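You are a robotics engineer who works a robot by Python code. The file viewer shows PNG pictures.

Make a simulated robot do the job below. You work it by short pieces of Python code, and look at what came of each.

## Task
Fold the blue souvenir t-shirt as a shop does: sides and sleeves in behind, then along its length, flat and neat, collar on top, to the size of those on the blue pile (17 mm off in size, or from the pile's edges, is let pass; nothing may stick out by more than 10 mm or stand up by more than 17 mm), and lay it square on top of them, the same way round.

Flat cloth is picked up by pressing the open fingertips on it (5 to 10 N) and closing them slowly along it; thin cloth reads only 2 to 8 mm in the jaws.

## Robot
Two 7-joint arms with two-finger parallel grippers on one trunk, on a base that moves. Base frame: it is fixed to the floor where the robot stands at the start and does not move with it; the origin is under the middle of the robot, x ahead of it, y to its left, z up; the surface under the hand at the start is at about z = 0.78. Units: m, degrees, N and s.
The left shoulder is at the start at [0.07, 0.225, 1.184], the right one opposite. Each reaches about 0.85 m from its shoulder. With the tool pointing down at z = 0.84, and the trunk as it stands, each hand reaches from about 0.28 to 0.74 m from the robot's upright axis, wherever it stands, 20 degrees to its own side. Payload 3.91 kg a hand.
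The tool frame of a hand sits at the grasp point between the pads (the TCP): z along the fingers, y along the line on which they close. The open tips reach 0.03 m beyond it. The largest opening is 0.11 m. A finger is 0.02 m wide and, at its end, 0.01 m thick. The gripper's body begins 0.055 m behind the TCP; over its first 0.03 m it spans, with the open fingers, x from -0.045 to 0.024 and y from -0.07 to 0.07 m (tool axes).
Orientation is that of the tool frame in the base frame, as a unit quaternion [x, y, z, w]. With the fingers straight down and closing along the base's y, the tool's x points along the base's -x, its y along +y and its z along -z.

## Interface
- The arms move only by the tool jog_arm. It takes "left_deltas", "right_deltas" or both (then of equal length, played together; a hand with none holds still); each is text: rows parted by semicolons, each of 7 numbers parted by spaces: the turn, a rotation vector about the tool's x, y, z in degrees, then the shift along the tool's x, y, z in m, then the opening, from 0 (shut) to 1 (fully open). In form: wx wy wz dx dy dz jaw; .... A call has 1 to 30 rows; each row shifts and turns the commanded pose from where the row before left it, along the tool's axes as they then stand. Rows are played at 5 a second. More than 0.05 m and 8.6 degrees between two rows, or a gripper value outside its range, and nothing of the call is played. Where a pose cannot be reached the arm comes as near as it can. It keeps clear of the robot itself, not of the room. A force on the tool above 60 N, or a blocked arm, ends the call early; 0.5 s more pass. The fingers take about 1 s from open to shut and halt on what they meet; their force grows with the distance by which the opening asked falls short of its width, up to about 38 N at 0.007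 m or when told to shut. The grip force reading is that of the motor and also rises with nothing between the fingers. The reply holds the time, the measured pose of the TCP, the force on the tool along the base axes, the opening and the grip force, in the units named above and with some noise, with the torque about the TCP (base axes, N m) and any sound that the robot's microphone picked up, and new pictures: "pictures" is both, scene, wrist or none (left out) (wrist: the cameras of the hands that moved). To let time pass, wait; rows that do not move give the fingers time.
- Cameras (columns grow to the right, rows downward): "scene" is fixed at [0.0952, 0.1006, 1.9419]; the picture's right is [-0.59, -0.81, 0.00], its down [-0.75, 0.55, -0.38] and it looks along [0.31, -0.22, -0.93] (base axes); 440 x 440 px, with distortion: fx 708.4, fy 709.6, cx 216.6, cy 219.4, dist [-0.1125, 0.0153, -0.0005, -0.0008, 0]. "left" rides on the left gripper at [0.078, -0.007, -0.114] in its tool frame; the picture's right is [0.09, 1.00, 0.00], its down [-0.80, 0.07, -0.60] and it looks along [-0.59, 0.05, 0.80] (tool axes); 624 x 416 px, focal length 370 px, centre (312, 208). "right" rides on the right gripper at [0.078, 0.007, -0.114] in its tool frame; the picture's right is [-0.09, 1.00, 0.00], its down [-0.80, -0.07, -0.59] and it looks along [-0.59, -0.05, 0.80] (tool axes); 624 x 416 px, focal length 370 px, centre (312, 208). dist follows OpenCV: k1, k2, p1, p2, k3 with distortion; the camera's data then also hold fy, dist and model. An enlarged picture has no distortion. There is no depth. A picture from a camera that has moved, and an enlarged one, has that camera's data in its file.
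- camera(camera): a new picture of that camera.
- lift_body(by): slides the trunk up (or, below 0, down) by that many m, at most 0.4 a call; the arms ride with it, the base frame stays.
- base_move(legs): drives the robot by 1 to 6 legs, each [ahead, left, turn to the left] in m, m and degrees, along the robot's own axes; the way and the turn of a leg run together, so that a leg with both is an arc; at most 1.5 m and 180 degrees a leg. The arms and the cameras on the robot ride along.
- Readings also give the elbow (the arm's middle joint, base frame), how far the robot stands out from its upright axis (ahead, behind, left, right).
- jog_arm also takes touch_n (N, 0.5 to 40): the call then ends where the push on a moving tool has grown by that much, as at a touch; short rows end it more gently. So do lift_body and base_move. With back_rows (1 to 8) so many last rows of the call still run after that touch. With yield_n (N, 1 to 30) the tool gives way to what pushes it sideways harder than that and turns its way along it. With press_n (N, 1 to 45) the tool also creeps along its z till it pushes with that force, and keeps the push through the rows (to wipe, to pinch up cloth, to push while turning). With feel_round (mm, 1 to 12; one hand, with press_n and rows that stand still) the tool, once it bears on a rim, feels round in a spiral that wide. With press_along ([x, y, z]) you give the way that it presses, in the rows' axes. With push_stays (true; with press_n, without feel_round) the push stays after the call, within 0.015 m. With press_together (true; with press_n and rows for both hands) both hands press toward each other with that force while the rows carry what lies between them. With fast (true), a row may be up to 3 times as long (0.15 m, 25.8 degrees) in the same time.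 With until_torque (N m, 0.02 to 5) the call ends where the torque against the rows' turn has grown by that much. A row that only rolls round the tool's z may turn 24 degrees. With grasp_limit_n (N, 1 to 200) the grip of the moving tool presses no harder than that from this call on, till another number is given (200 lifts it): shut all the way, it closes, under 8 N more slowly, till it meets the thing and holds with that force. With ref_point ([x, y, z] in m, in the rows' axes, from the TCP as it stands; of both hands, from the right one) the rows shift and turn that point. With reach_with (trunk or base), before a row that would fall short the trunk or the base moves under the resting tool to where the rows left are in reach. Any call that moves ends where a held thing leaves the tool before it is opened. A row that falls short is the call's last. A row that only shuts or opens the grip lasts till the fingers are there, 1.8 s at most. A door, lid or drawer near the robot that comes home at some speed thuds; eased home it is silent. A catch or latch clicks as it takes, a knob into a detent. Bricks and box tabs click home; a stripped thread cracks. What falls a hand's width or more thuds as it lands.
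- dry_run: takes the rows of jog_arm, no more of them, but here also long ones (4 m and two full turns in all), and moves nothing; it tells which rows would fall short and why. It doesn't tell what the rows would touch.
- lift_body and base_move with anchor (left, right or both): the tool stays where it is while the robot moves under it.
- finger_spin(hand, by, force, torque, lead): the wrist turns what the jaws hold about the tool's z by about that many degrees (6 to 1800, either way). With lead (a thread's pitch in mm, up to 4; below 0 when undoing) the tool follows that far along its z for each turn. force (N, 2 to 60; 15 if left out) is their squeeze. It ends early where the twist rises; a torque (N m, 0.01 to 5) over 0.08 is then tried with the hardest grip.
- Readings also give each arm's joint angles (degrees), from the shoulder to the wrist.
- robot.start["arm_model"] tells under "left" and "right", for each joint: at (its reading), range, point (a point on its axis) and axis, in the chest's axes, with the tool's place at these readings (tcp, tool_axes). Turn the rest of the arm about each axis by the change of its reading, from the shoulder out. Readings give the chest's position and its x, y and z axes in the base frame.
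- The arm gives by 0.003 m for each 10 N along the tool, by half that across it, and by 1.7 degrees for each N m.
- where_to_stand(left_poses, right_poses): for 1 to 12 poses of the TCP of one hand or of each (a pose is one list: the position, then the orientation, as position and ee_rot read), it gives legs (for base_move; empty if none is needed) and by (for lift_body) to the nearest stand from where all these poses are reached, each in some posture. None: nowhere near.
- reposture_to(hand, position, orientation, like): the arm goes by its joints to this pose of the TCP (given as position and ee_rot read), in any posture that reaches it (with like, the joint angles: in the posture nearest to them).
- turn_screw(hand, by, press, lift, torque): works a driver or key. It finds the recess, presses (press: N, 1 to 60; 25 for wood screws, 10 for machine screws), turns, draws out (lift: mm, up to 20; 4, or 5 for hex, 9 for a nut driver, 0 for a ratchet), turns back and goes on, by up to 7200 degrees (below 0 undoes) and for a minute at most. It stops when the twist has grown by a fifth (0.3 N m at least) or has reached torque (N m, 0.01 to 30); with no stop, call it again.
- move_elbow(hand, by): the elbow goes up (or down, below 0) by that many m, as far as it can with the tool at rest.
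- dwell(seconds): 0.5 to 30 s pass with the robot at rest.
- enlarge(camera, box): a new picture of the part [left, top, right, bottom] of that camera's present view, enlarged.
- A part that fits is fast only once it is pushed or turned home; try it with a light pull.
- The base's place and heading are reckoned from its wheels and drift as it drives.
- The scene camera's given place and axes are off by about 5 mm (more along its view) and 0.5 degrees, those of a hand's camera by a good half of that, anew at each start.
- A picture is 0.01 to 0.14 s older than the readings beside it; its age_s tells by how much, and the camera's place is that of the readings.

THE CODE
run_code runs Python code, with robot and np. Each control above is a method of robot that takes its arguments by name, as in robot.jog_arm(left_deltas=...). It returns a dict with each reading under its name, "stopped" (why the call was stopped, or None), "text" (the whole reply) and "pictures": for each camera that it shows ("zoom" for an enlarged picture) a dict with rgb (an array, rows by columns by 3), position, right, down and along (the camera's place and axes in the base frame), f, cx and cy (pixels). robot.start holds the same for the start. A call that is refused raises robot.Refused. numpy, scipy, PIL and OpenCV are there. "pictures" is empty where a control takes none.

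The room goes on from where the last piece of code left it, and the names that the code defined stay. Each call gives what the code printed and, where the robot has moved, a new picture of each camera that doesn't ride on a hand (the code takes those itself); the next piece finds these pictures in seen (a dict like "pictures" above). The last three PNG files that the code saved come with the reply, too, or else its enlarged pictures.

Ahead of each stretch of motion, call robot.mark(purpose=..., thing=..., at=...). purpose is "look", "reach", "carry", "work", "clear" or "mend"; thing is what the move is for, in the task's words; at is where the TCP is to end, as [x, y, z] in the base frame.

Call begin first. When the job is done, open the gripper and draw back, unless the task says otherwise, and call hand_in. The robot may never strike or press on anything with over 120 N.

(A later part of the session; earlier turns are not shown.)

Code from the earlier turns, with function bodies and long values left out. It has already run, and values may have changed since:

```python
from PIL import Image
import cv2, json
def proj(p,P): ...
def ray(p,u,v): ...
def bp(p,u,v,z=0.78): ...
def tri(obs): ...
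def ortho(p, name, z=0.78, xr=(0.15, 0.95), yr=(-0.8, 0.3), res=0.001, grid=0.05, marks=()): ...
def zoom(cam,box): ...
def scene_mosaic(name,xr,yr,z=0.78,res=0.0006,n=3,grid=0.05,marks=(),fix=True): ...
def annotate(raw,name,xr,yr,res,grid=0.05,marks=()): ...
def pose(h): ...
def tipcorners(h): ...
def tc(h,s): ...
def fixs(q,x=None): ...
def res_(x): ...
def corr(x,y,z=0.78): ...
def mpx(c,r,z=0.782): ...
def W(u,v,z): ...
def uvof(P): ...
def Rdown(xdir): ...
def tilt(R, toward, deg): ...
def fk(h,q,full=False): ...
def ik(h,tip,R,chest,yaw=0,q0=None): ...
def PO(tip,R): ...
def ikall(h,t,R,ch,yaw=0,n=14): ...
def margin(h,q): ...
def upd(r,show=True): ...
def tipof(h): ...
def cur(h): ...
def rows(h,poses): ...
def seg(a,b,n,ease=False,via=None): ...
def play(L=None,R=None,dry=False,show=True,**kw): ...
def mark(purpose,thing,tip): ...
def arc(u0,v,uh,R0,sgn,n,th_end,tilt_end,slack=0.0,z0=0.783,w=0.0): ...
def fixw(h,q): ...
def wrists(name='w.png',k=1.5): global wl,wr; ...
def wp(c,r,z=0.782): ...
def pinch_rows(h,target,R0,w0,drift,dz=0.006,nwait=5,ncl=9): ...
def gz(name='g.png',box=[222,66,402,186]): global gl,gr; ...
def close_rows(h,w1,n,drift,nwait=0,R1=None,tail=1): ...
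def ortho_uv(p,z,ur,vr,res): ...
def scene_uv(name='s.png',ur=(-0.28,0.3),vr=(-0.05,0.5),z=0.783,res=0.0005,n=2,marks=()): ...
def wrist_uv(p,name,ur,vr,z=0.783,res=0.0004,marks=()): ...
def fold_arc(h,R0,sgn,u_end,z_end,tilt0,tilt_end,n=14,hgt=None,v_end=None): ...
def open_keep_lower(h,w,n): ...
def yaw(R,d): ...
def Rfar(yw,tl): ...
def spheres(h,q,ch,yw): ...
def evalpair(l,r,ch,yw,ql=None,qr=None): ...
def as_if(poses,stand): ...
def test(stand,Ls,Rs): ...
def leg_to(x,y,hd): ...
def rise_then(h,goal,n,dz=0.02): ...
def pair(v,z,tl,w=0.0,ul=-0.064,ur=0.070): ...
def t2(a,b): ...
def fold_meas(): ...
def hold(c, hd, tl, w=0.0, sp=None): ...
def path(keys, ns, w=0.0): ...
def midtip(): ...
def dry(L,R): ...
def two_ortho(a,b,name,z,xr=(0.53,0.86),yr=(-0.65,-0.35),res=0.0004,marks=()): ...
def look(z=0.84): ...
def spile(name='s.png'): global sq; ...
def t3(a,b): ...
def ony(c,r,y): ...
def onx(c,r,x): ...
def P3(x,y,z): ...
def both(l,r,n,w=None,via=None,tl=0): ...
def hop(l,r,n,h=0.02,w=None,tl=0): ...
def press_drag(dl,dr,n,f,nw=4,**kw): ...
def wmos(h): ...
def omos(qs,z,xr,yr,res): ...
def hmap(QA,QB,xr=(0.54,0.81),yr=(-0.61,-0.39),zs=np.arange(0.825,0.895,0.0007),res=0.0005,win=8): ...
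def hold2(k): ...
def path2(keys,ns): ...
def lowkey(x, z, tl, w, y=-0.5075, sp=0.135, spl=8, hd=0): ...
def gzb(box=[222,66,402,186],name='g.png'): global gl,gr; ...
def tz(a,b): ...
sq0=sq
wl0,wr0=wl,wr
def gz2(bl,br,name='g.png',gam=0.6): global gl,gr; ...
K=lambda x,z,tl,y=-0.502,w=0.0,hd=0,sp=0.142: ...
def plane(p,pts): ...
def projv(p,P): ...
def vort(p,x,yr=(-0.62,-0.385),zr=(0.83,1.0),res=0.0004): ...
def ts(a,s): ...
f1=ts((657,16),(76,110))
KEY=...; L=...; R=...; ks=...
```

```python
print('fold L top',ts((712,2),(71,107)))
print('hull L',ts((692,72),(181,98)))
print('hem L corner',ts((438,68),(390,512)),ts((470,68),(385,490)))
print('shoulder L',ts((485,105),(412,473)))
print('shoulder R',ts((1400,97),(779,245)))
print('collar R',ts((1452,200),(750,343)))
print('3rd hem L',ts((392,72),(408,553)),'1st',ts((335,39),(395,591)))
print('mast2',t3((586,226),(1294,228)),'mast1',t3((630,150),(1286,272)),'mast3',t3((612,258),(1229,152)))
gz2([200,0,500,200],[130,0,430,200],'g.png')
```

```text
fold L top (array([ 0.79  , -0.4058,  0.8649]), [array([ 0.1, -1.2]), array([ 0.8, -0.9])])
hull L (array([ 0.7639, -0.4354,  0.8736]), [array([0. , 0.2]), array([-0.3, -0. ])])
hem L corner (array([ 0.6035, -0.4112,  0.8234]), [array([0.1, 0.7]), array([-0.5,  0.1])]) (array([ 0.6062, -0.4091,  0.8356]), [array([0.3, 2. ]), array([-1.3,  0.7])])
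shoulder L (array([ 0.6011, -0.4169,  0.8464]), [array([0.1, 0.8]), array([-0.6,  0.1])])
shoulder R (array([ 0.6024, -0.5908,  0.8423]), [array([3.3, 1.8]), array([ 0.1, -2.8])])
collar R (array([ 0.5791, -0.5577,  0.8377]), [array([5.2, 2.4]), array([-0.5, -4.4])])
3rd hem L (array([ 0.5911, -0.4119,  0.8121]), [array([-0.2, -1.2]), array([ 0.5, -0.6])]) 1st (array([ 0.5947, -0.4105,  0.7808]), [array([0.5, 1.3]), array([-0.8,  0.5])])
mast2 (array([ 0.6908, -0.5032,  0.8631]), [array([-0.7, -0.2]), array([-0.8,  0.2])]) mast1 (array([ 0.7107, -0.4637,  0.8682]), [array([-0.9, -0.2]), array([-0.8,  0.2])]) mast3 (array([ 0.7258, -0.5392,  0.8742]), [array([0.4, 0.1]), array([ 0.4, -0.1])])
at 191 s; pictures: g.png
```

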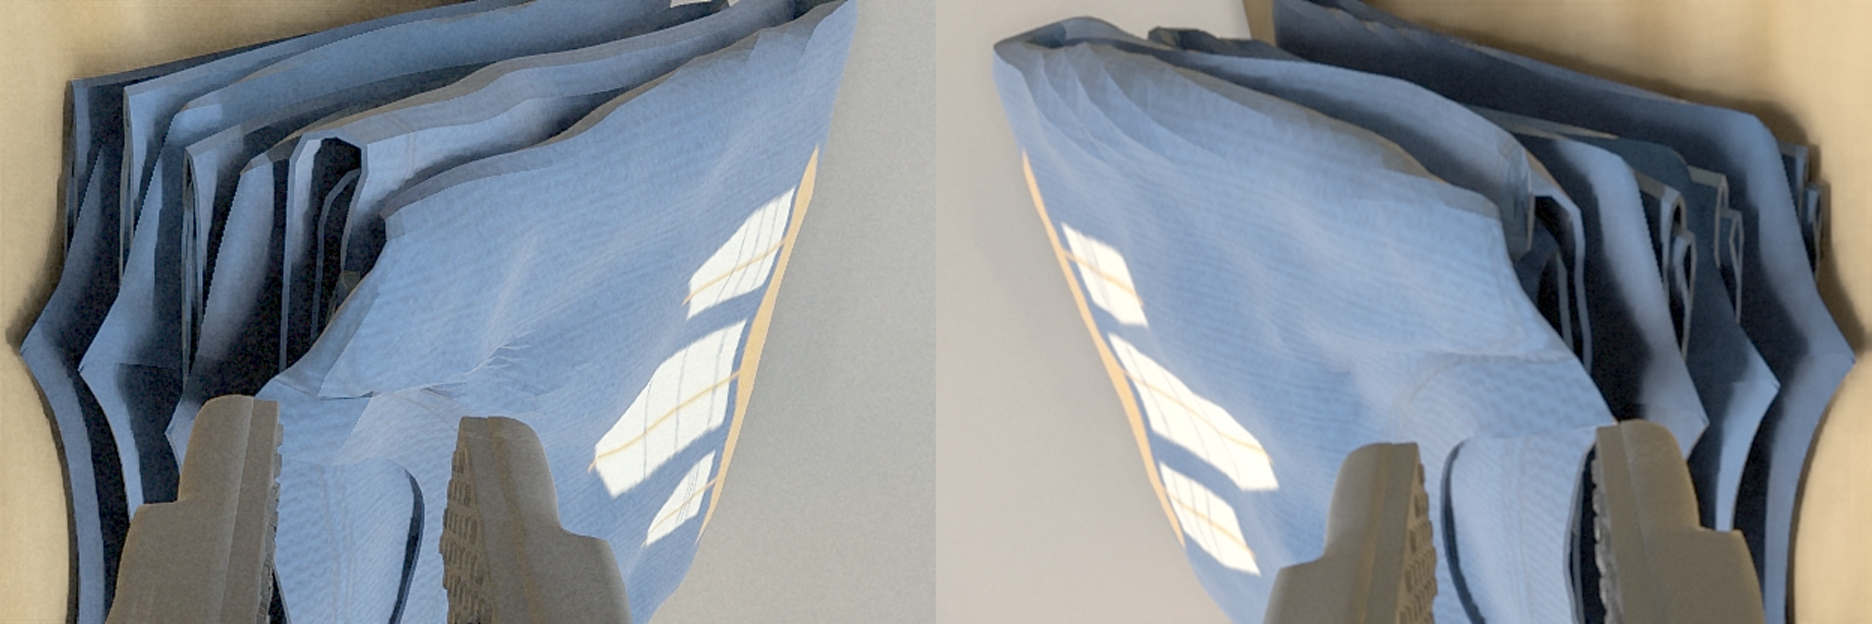

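```python
ks=[KEY,[0.60,-0.502,0.915,0,44,0.010,0.138,7],[0.67,-0.502,0.93,0,30,0.0,0.125,10],[0.715,-0.502,0.925,0,22,0.0,0.115,12]]
L,R=path2(ks,[0,3,6,9])
if dry(L,R):
    mark('reach','blue souvenir t-shirt',[0.715,-0.502,0.925])
    r=play(L,R); KEY=ks[-1]
    look(0.86)
    H,C=hmap(wmos('left'),wmos('right'))
```

```text
every row is in reach
stopped: None  t 193.0
  left tip [ 0.7153 -0.4437  0.926 ] uv [ 0.186  -0.0984] F [-2.0, -2.1, -0.9] w 0.0 g 29.3 q [ 89.  22. -86.  71. -70. -12.  48.]
  right tip [ 0.715  -0.5588  0.9256] uv [ 0.1724 -0.2127] F [0.8, -1.5, 1.0] w 0.0 g 25.6 q [ 81.  22. -70.  66. -76. -17.  30.]
   x\y  420  435  450  465  480  495  510  525  540  555  570  585
0.795    85   91   89   88   95   95   91    .    .   93   88    .
0.780     .   99    .    .   79   93  111  107    .    .    .    .
0.765     .    .    .    .    .   96    .    .    .    .    .    .
0.750     .    .    .    .    .    .    .    .    .    .    .    .
0.735     .    .    .    .    .    .   77    .    .    .    .  107
0.720     .    .    .    .    .    .    .    .    .    .  114    .
0.705     .    .    .    .   81   81  115   86    .    .    .    .
0.690     .    .    .    .    .   81   80    .    .    .    .    .
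0.675     .    .    .    .    .    .    .    .    .    .   75    .
0.660     .    .    .    .    .    .    .    .   71    .    .    .
0.645    76    .    .    .    .    .    .    .    .    .    .    .
0.630    71    .    .    .    .    .    .  114    .    .    .   63
0.615     .    .    .   53    .    .  114    .    .    .    .   58
0.600   114    .    .    .   96    .  106   53    .   56    .    .
0.585     .   74    .    .   48   96   45   49    .    .    .    .
0.570     .    .    .    .    .    .    .    .    .    .    .    .
0.555     .    .    .    .    .    .    .    .    .    .    .    .
at 193 s; pictures: scene, w.png, a.png
```

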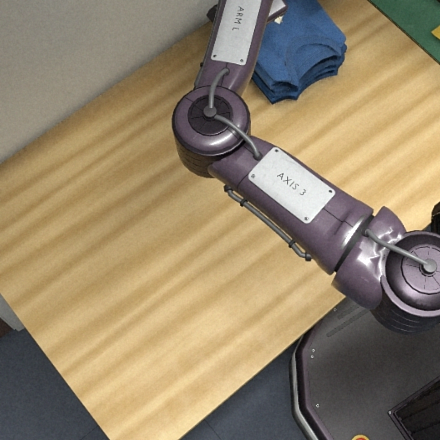

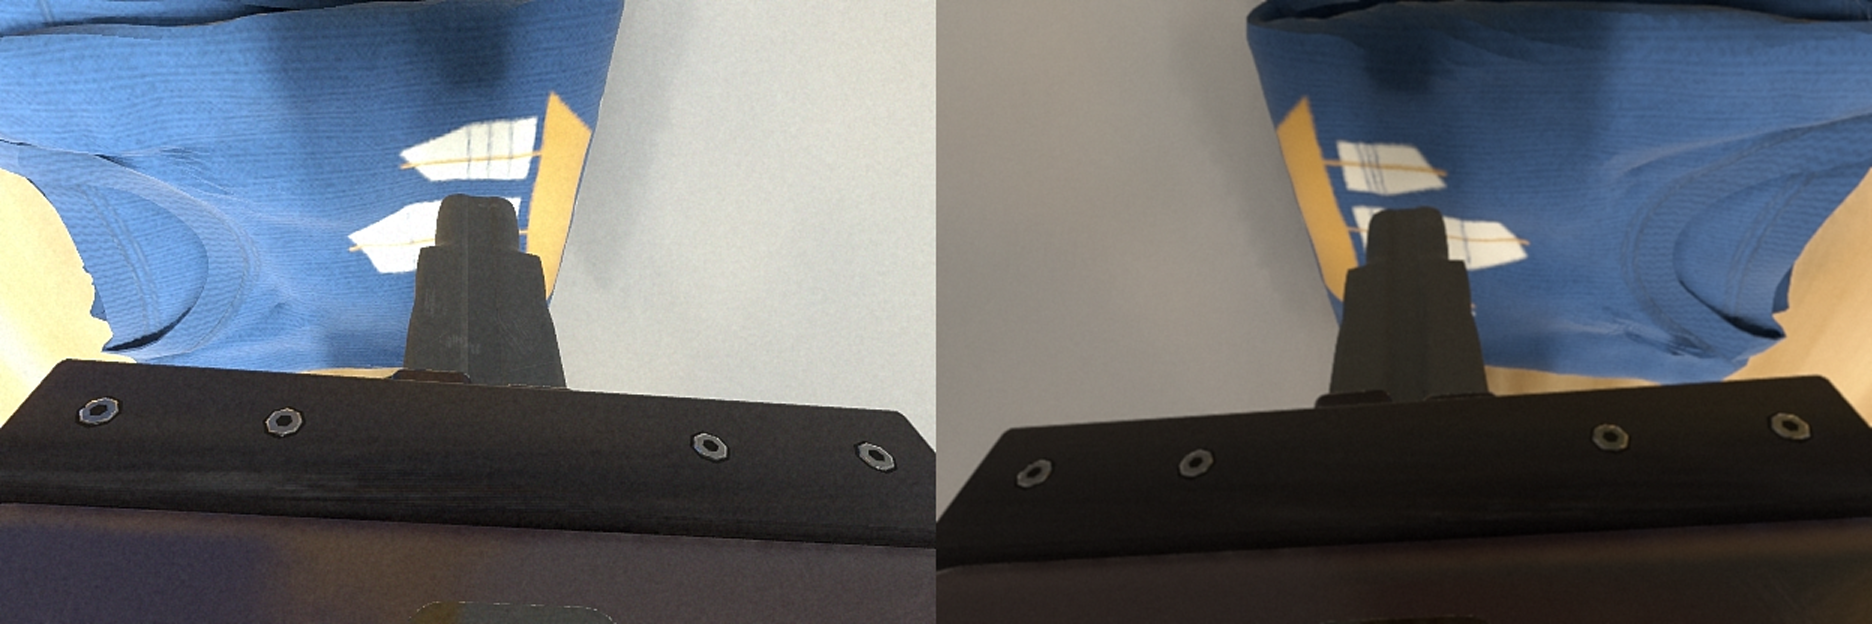

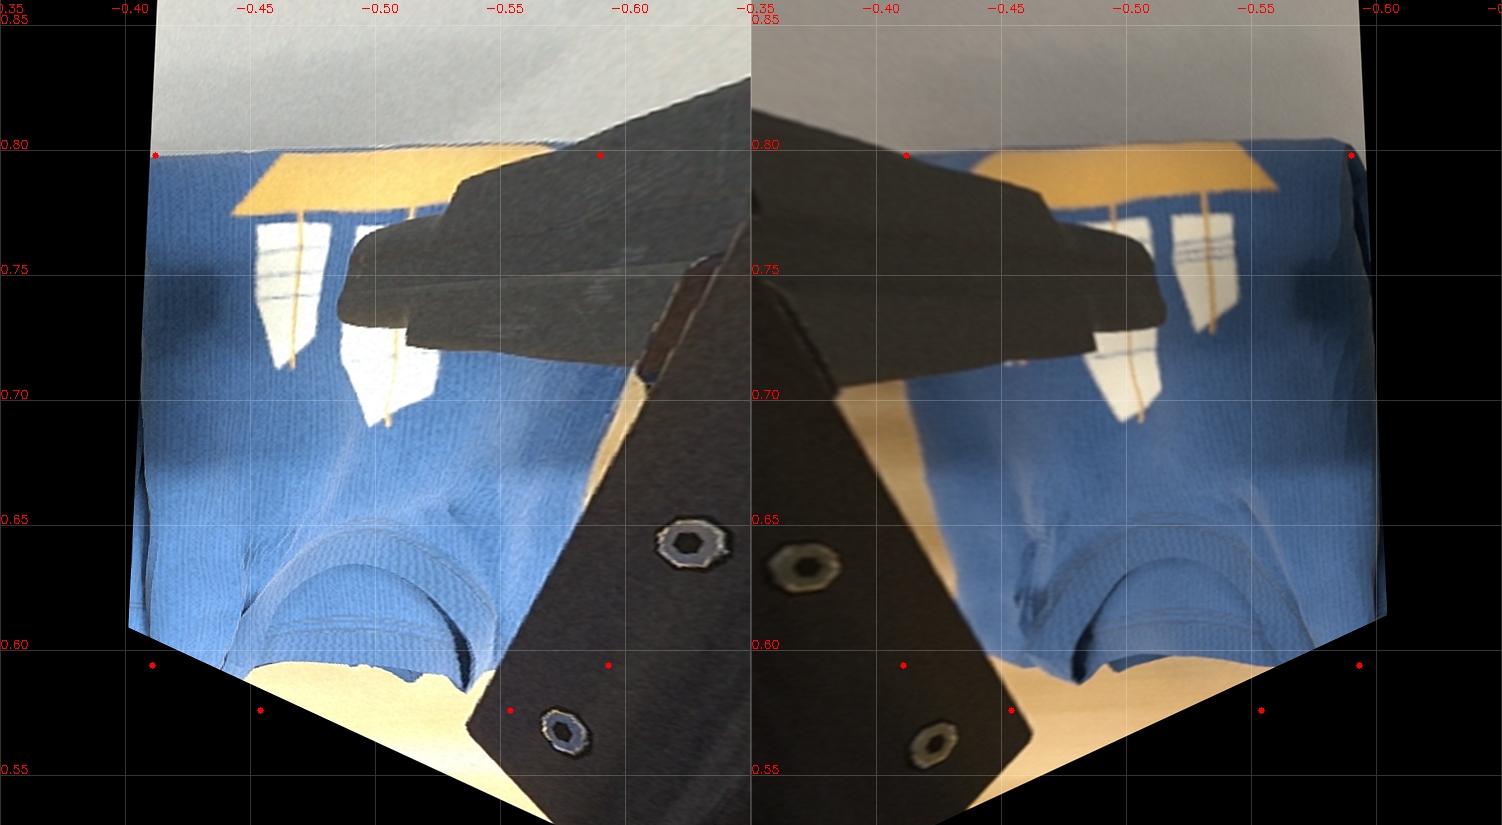

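```python
PK=lambda x,z,sp,spl=12,tl=22,y=-0.5005:[x,y,z,0,tl,0.0,sp,spl]
ks=[KEY,PK(0.755,0.905,0.105),PK(0.770,0.872,0.10),PK(0.770,0.835,0.10),PK(0.770,0.835,0.10)]
L,R=path2(ks,[0,3,6,11,13])
if dry(L,R):
    mark('work','blue souvenir t-shirt',[0.770,-0.5005,0.835])
    r=play(L,R); KEY=ks[-1]
    wrists(); spile()
```

```text
every row is in reach
stopped: None  t 196.4
  left tip [ 0.7706 -0.4506  0.8353] uv [ 0.2401 -0.1116] F [-2.6, -0.3, 1.1] w 0.0 g 30.1 q [ 82.  10. -91.  45. -58.  -8.  35.]
  right tip [ 0.7697 -0.5517  0.835 ] uv [ 0.2276 -0.2119] F [1.6, -1.1, 2.4] w 0.0 g 26.1 q [ 78.   9. -76.  38. -62. -12.  13.]
at 197 s; pictures: scene, w.png, s.png
```

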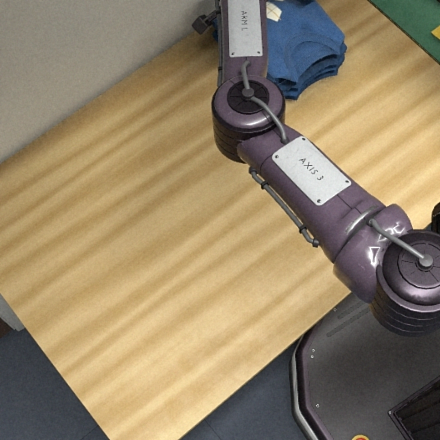

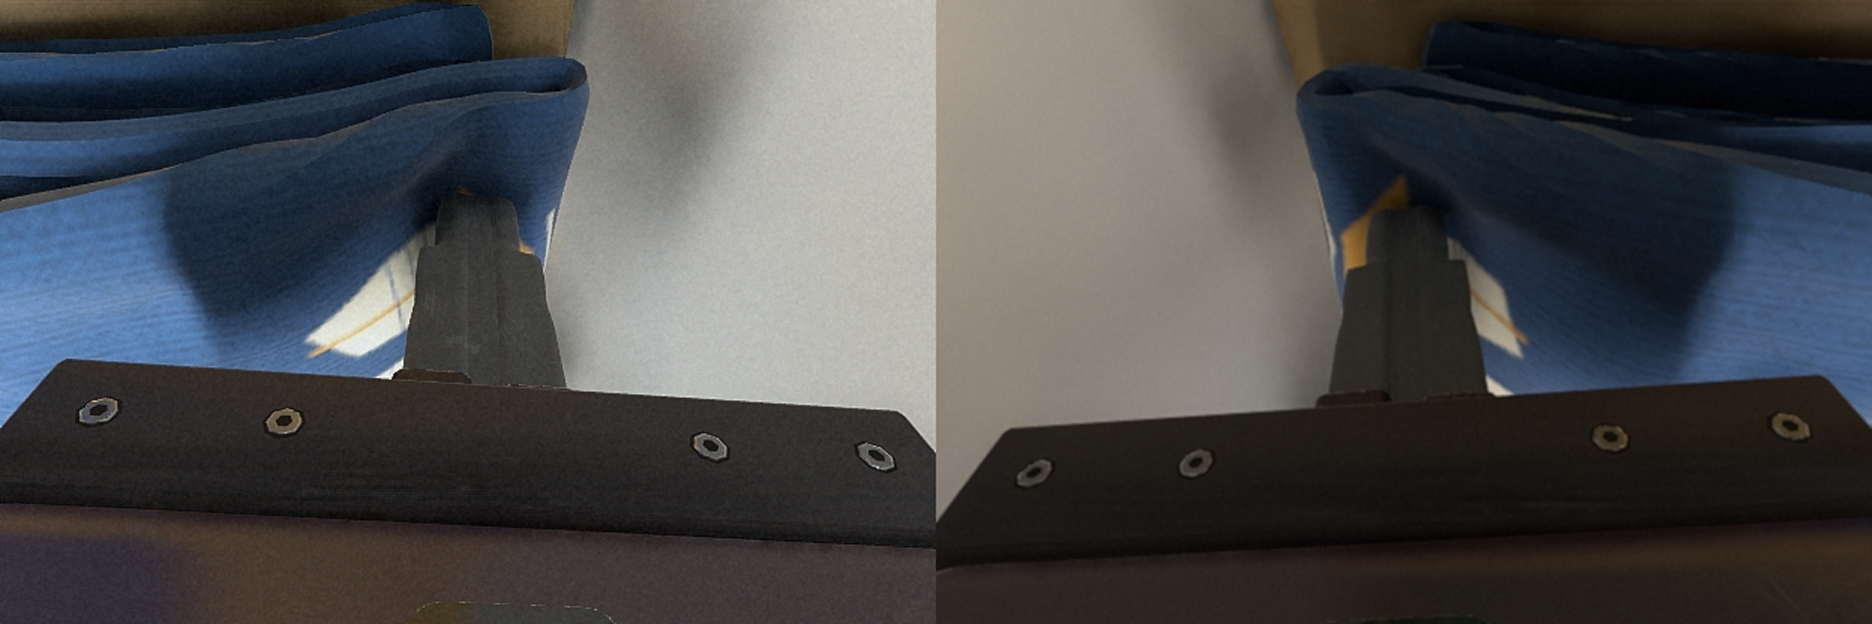

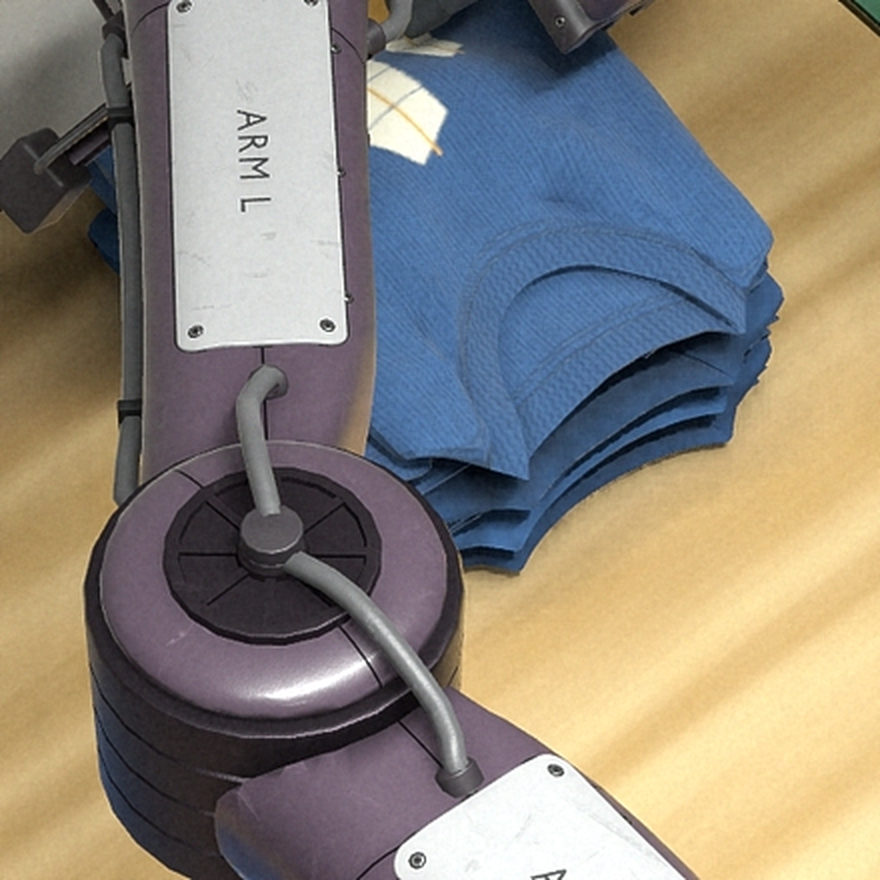

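```python
ks=[KEY,PK(0.770,0.872,0.104),PK(0.772,0.895,0.15,8)]
L,R=path2(ks,[0,3,6])
if dry(L,R):
    mark('work','blue souvenir t-shirt',[0.772,-0.5005,0.895])
    r=play(L,R); KEY=ks[-1]
    look(0.86); spile()
```

```text
every row is in reach
stopped: None  t 198.8
  left tip [ 0.7716 -0.4252  0.8949] uv [ 0.244  -0.0864] F [-1.1, -0.4, -1.6] w 0.0 g 29.7 q [ 90.  13. -92.  50. -66.  -7.  38.]
  right tip [ 0.7717 -0.5748  0.8945] uv [ 0.2269 -0.2351] F [-0.3, -0.5, 0.6] w 0.0 g 26.1 q [ 84.  10. -75.  39. -70. -15.  17.]
at 199 s; pictures: scene, w.png, a.png, s.png
```

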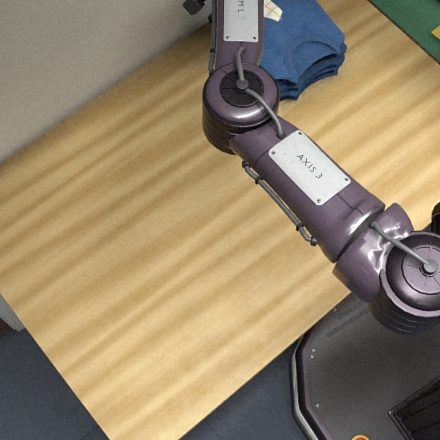

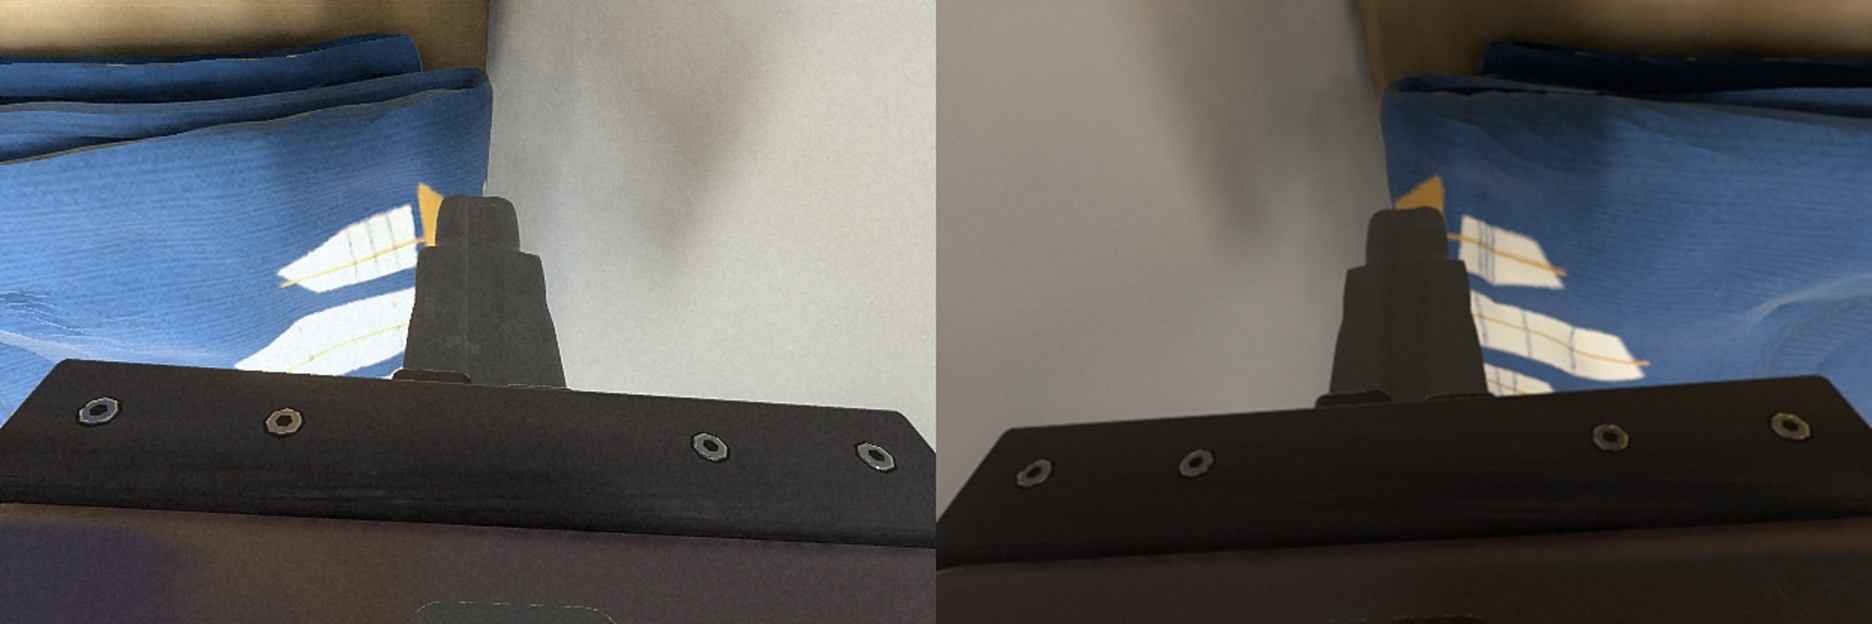

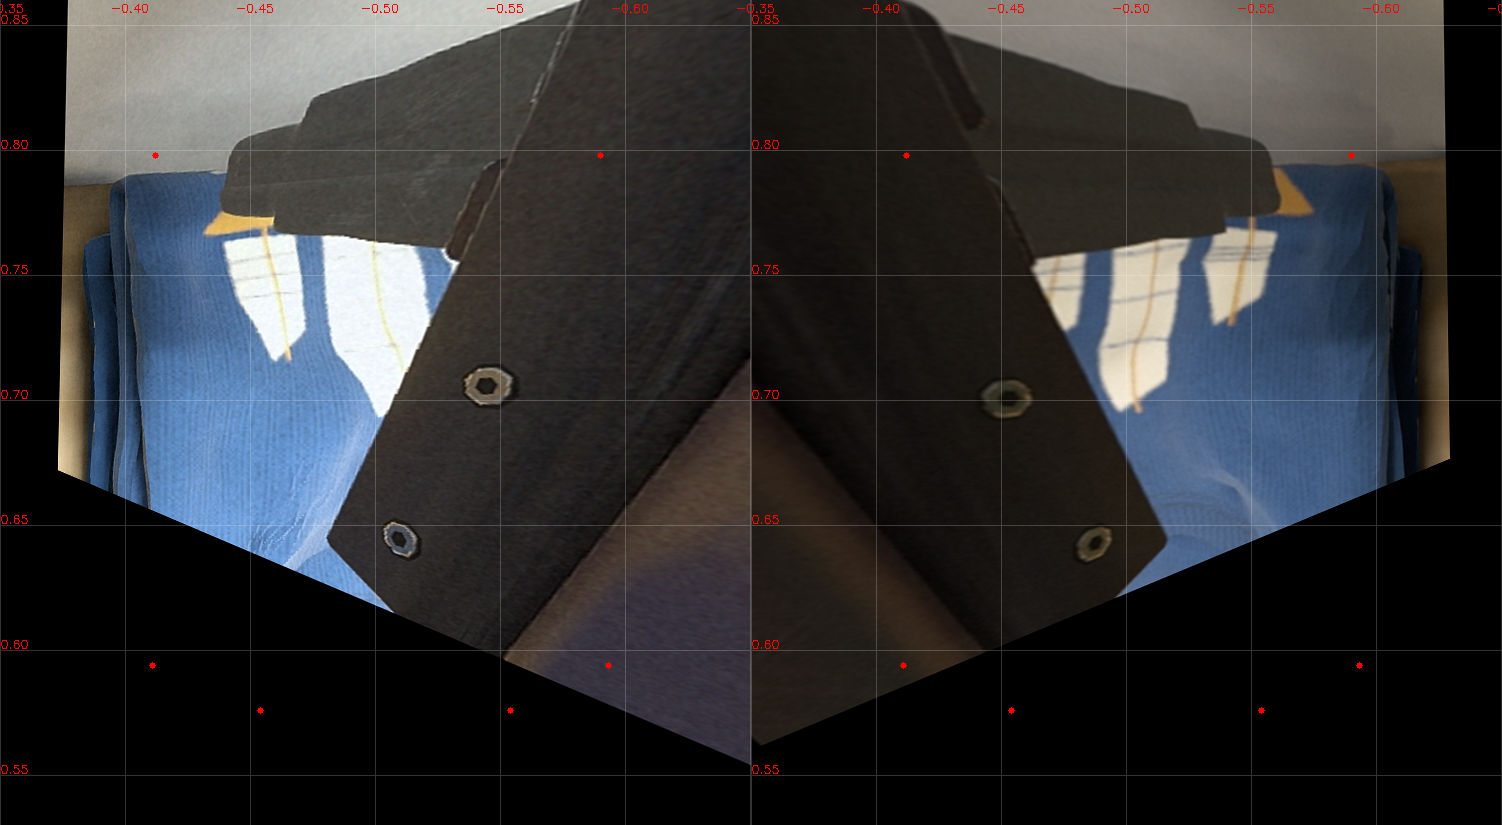

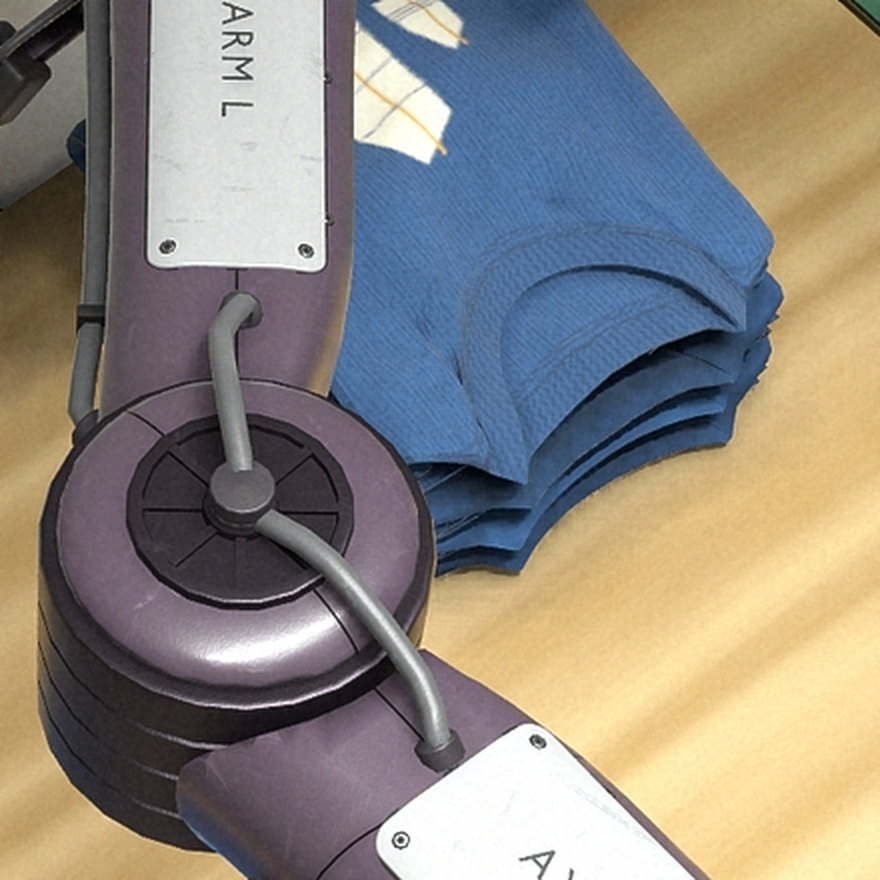

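```python
print('mast2',ts((1649,363),(446,155)),'mast3',ts((1567,273),(466,45)))
print('sail2 cross',ts((1574,344),(414,112)),ts((1526,327),(380,88)),ts((1497,318),(362,74)))
print('fold L',ts((485,72),(68,140)))
print('hull L',ony(420,182,-0.4365),ony(420,182,-0.439),'hull R',ony(1441,174,-0.566),ony(1441,174,-0.564))
print('fold R',wp(1385,85,0.845),wp(1385,85,0.84),wp(1410,75,0.835),'L',wp(492,85,0.845),wp(492,85,0.84),wp(470,69,0.835))
print('pile low L',wp(413,38,0.81),wp(413,38,0.80),'R',wp(1490,44,0.79),wp(1490,44,0.80))
print('wall',wp(492,10,0.78),wp(1362,10,0.78))
gz2([0,0,360,240],[264,0,624,240],'g.png',0.55)
```

```text
mast2 (array([ 0.6949, -0.5052,  0.86  ]), [array([ 0.3, -0. ]), array([-0.3, -0.2])]) mast3 (array([ 0.7294, -0.5421,  0.8602]), [array([ 0.1, -0. ]), array([-0.2, -0.2])])
sail2 cross (array([ 0.7203, -0.5079,  0.8591]), [array([ 4.8, -1.2]), array([-3. , -2.6])]) (array([ 0.7396, -0.5073,  0.8544]), [array([ 5.2, -1.3]), array([-3.2, -3.2])]) (array([ 0.7512, -0.5073,  0.8521]), [array([ 6.6, -1.7]), array([-4. , -4.3])])
fold L (array([ 0.8012, -0.41  ,  0.8293]), [array([-0.3,  2.6]), array([-1.7,  0.9])])
hull L [ 0.7698 -0.4365  0.8518] [ 0.7711 -0.439   0.848 ] hull R [ 0.7797 -0.566   0.8453] [ 0.7809 -0.564   0.8421]
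fold R [ 0.79833875 -0.59729992  0.845     ] [ 0.80067726 -0.59509788  0.84      ] [ 0.79309036 -0.59700358  0.835     ] L [ 0.79710697 -0.40651029  0.845     ] [ 0.7995305 -0.4087697  0.84     ] [ 0.7927561  -0.40473964  0.835     ]
pile low L [ 0.77977418 -0.40244305  0.81      ] [ 0.7829596  -0.40599859  0.8       ] R [ 0.77654814 -0.59236257  0.79      ] [ 0.77398031 -0.59591057  0.8       ]
wall [ 0.82453061 -0.40324343  0.78      ] [ 0.83564343 -0.60056301  0.78      ]
at 199 s; pictures: g.png
```

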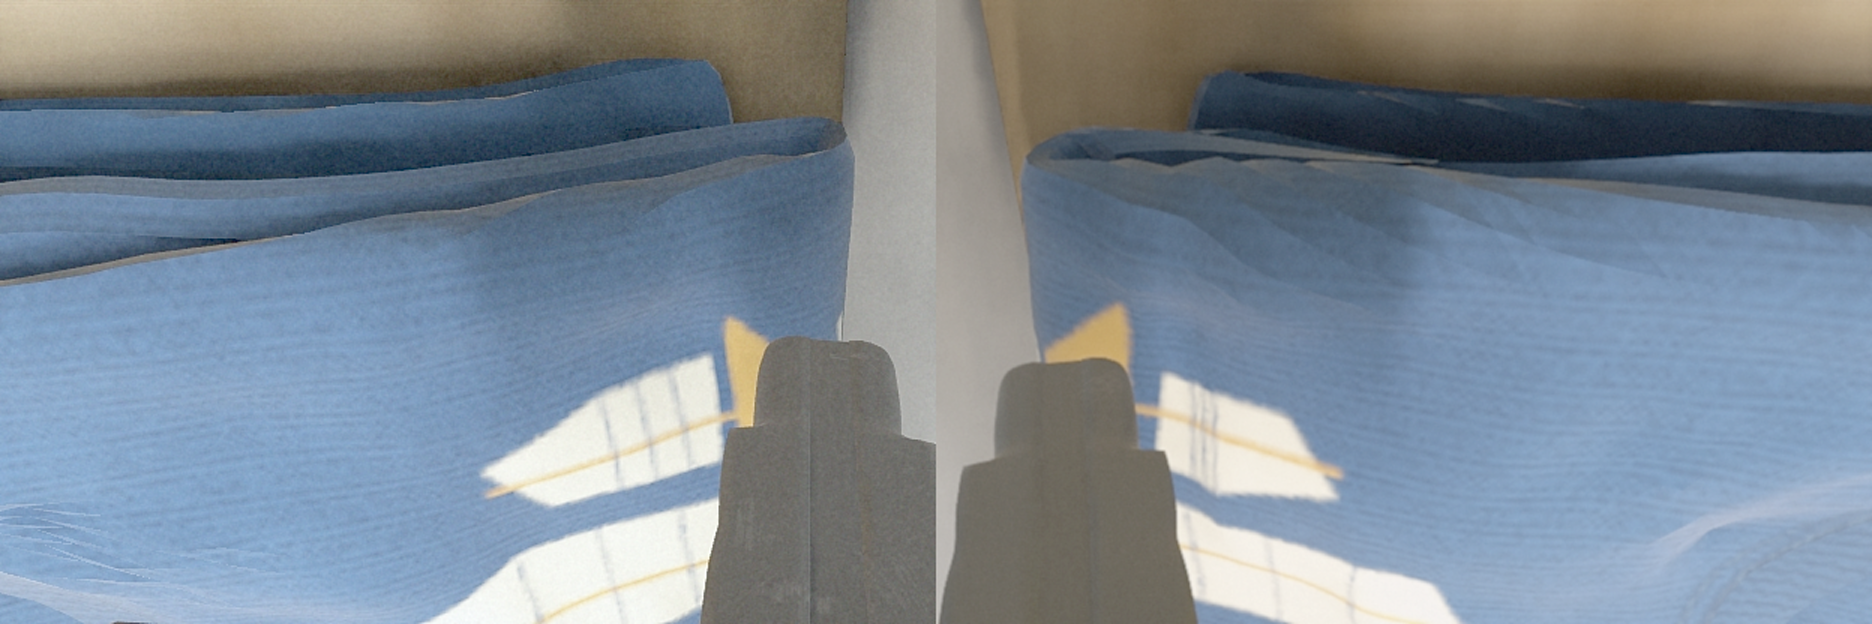

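```python
sqA,wlA,wrA=sq,wl,wr
for n,(c,r),zs in (('my collar L',(524,485),(0.835,0.84)),('my collar R',(745,331),(0.835,0.84)),('my shoulder R',(774,240),(0.842,)),('pile1 collar L',(518,572),(0.787,)),('pile1 collar R',(728,445),(0.787,)),('pile2 collar L',(520,550),(0.802,)),('pile2 collar R',(722,412),(0.803,)),('pile3 collar R',(738,380),(0.821,))):
    print(n,[np.round(bp(sq,c/2,r/2,z),4) for z in zs])
# pile's far corners from two wrist views
print('2nd far L',tri([(wl,413/1.5,38/1.5),(sq0,89/2,211/2)]))
print('1st far R',tri([(wr,1490/1.5,44/1.5),(wr0,(1340-936)/1.5,8/1.5)]))
```

```text
my collar L [array([ 0.5787, -0.4521,  0.835 ]), array([ 0.5765, -0.4496,  0.84  ])]
my collar R [array([ 0.5824, -0.559 ,  0.835 ]), array([ 0.5801, -0.556 ,  0.84  ])]
my shoulder R [array([ 0.6036, -0.5893,  0.842 ])]
pile1 collar L [array([ 0.5716, -0.4504,  0.787 ])]
pile1 collar R [array([ 0.5681, -0.5491,  0.787 ])]
pile2 collar L [array([ 0.5722, -0.4498,  0.802 ])]
pile2 collar R [array([ 0.574 , -0.5477,  0.803 ])]
pile3 collar R [array([ 0.5736, -0.5513,  0.821 ])]
2nd far L (array([ 0.77588978, -0.40053431,  0.82089999]), [array([-0.8,  3.9]), array([-2.5,  0.9])])
1st far R (array([ 0.59577555, -0.62983042,  0.85809991]), [array([ 16.8, -29.3]), array([-3.1, 21.5])])
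at 199 s; pictures: none, as the robot has not moved
```

```python
DK=lambda x,z,tl=3,w=0.018:[x,-0.502,z,0,tl,w,0.134,4]
ks=[KEY,[0.70,-0.5015,0.895,0,12,0.012,0.14,6],DK(0.652,0.872),DK(0.648,0.850),DK(0.647,0.826),DK(0.647,0.826)]
L,R=path2(ks,[0,3,6,8,12,14])
if dry(L,R):
    mark('mend','blue souvenir t-shirt',[0.647,-0.502,0.826])
    r=play(L,R); KEY=ks[-1]
    wrists(); spile()
```

```text
every row is in reach
stopped: None  t 201.7
  left tip [ 0.6472 -0.4356  0.8264] uv [ 0.1192 -0.0826] F [-1.1, 0.4, 4.4] w 0.018 g 0.0 q [  92.   11. -107.   62.  -71.    9.   57.]
  right tip [ 0.6469 -0.5697  0.8269] uv [ 0.1035 -0.2157] F [0.8, -0.1, 3.5] w 0.018 g 0.1 q [  90.   14. -104.   60.  -72.    8.   43.]
at 202 s; pictures: scene, w.png, s.png
```

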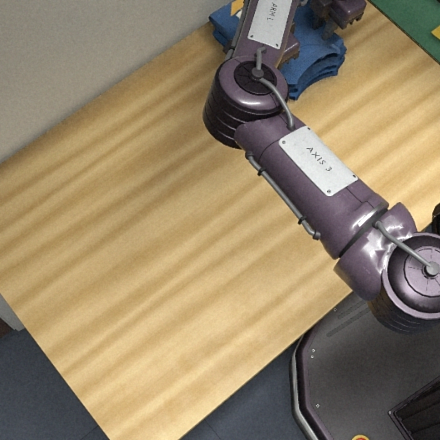

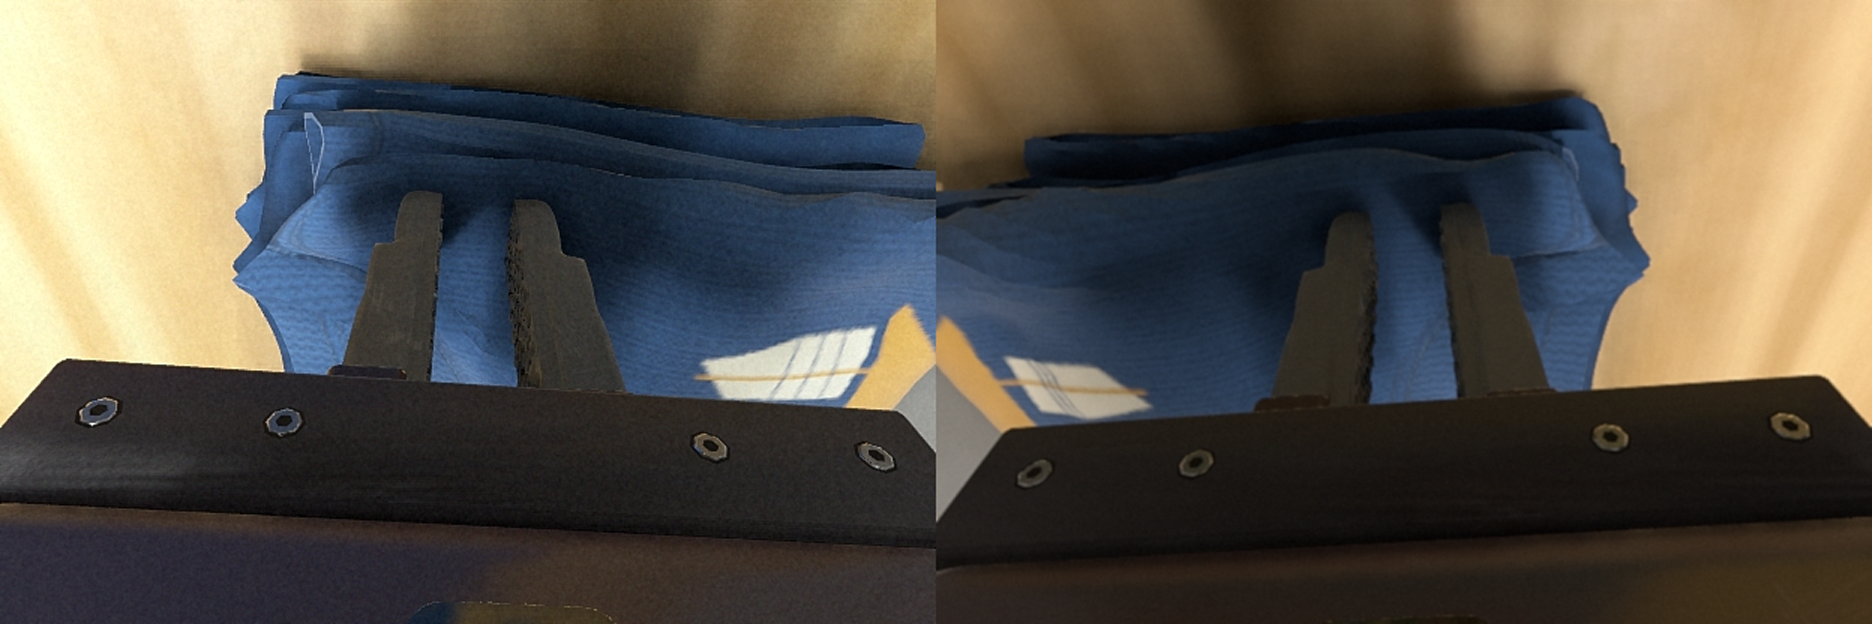

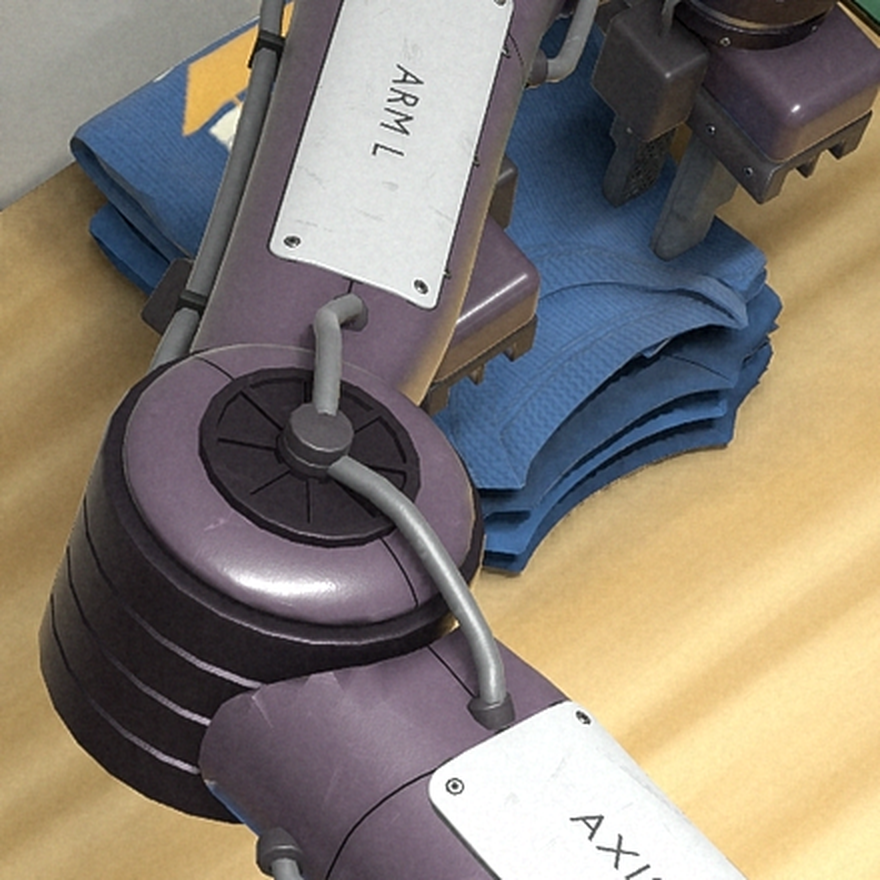

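```python
sqB,wlB,wrB=sq,wl,wr
ks=[KEY,DK(0.636,0.826)]
L,R=path2(ks,[0,5])
if dry(L,R):
    mark('mend','blue souvenir t-shirt',[0.636,-0.502,0.826])
    r=play(L,R); KEY=ks[-1]
    wrists(); spile()
    def oo(p,z,yr): return ortho(p,None,z,(0.55,0.82),yr,0.0004,grid=0)
    im=np.hstack([oo(wlB,0.825,(-0.48,-0.38)),oo(wl,0.825,(-0.48,-0.38)),oo(wrB,0.825,(-0.625,-0.525)),oo(wr,0.825,(-0.625,-0.525))])
    im=(255*(im/255.)**0.55).astype(np.uint8)
    for x in np.arange(0.56,0.82,0.02):
        rr=int(round((0.82-x)/0.0004)); im[rr,::6]=(255,255,255); cv2.putText(im,'%.2f'%x,(0,rr-2),0,0.4,(255,0,0),1)
    Image.fromarray(cv2.resize(im,None,fx=1.5,fy=1.5)).save('a.png')
```

```text
every row is in reach
stopped: None  t 203.1
  left tip [ 0.6361 -0.4351  0.8257] uv [ 0.1083 -0.0808] F [1.6, 0.3, 1.5] w 0.018 g 0.0 q [  92.   13. -106.   65.  -71.    8.   58.]
  right tip [ 0.6363 -0.569   0.8257] uv [ 0.0931 -0.2138] F [2.8, 0.0, 2.1] w 0.018 g 0.0 q [  93.   15. -108.   64.  -70.   11.   46.]
at 204 s; pictures: scene, w.png, s.png, a.png
```

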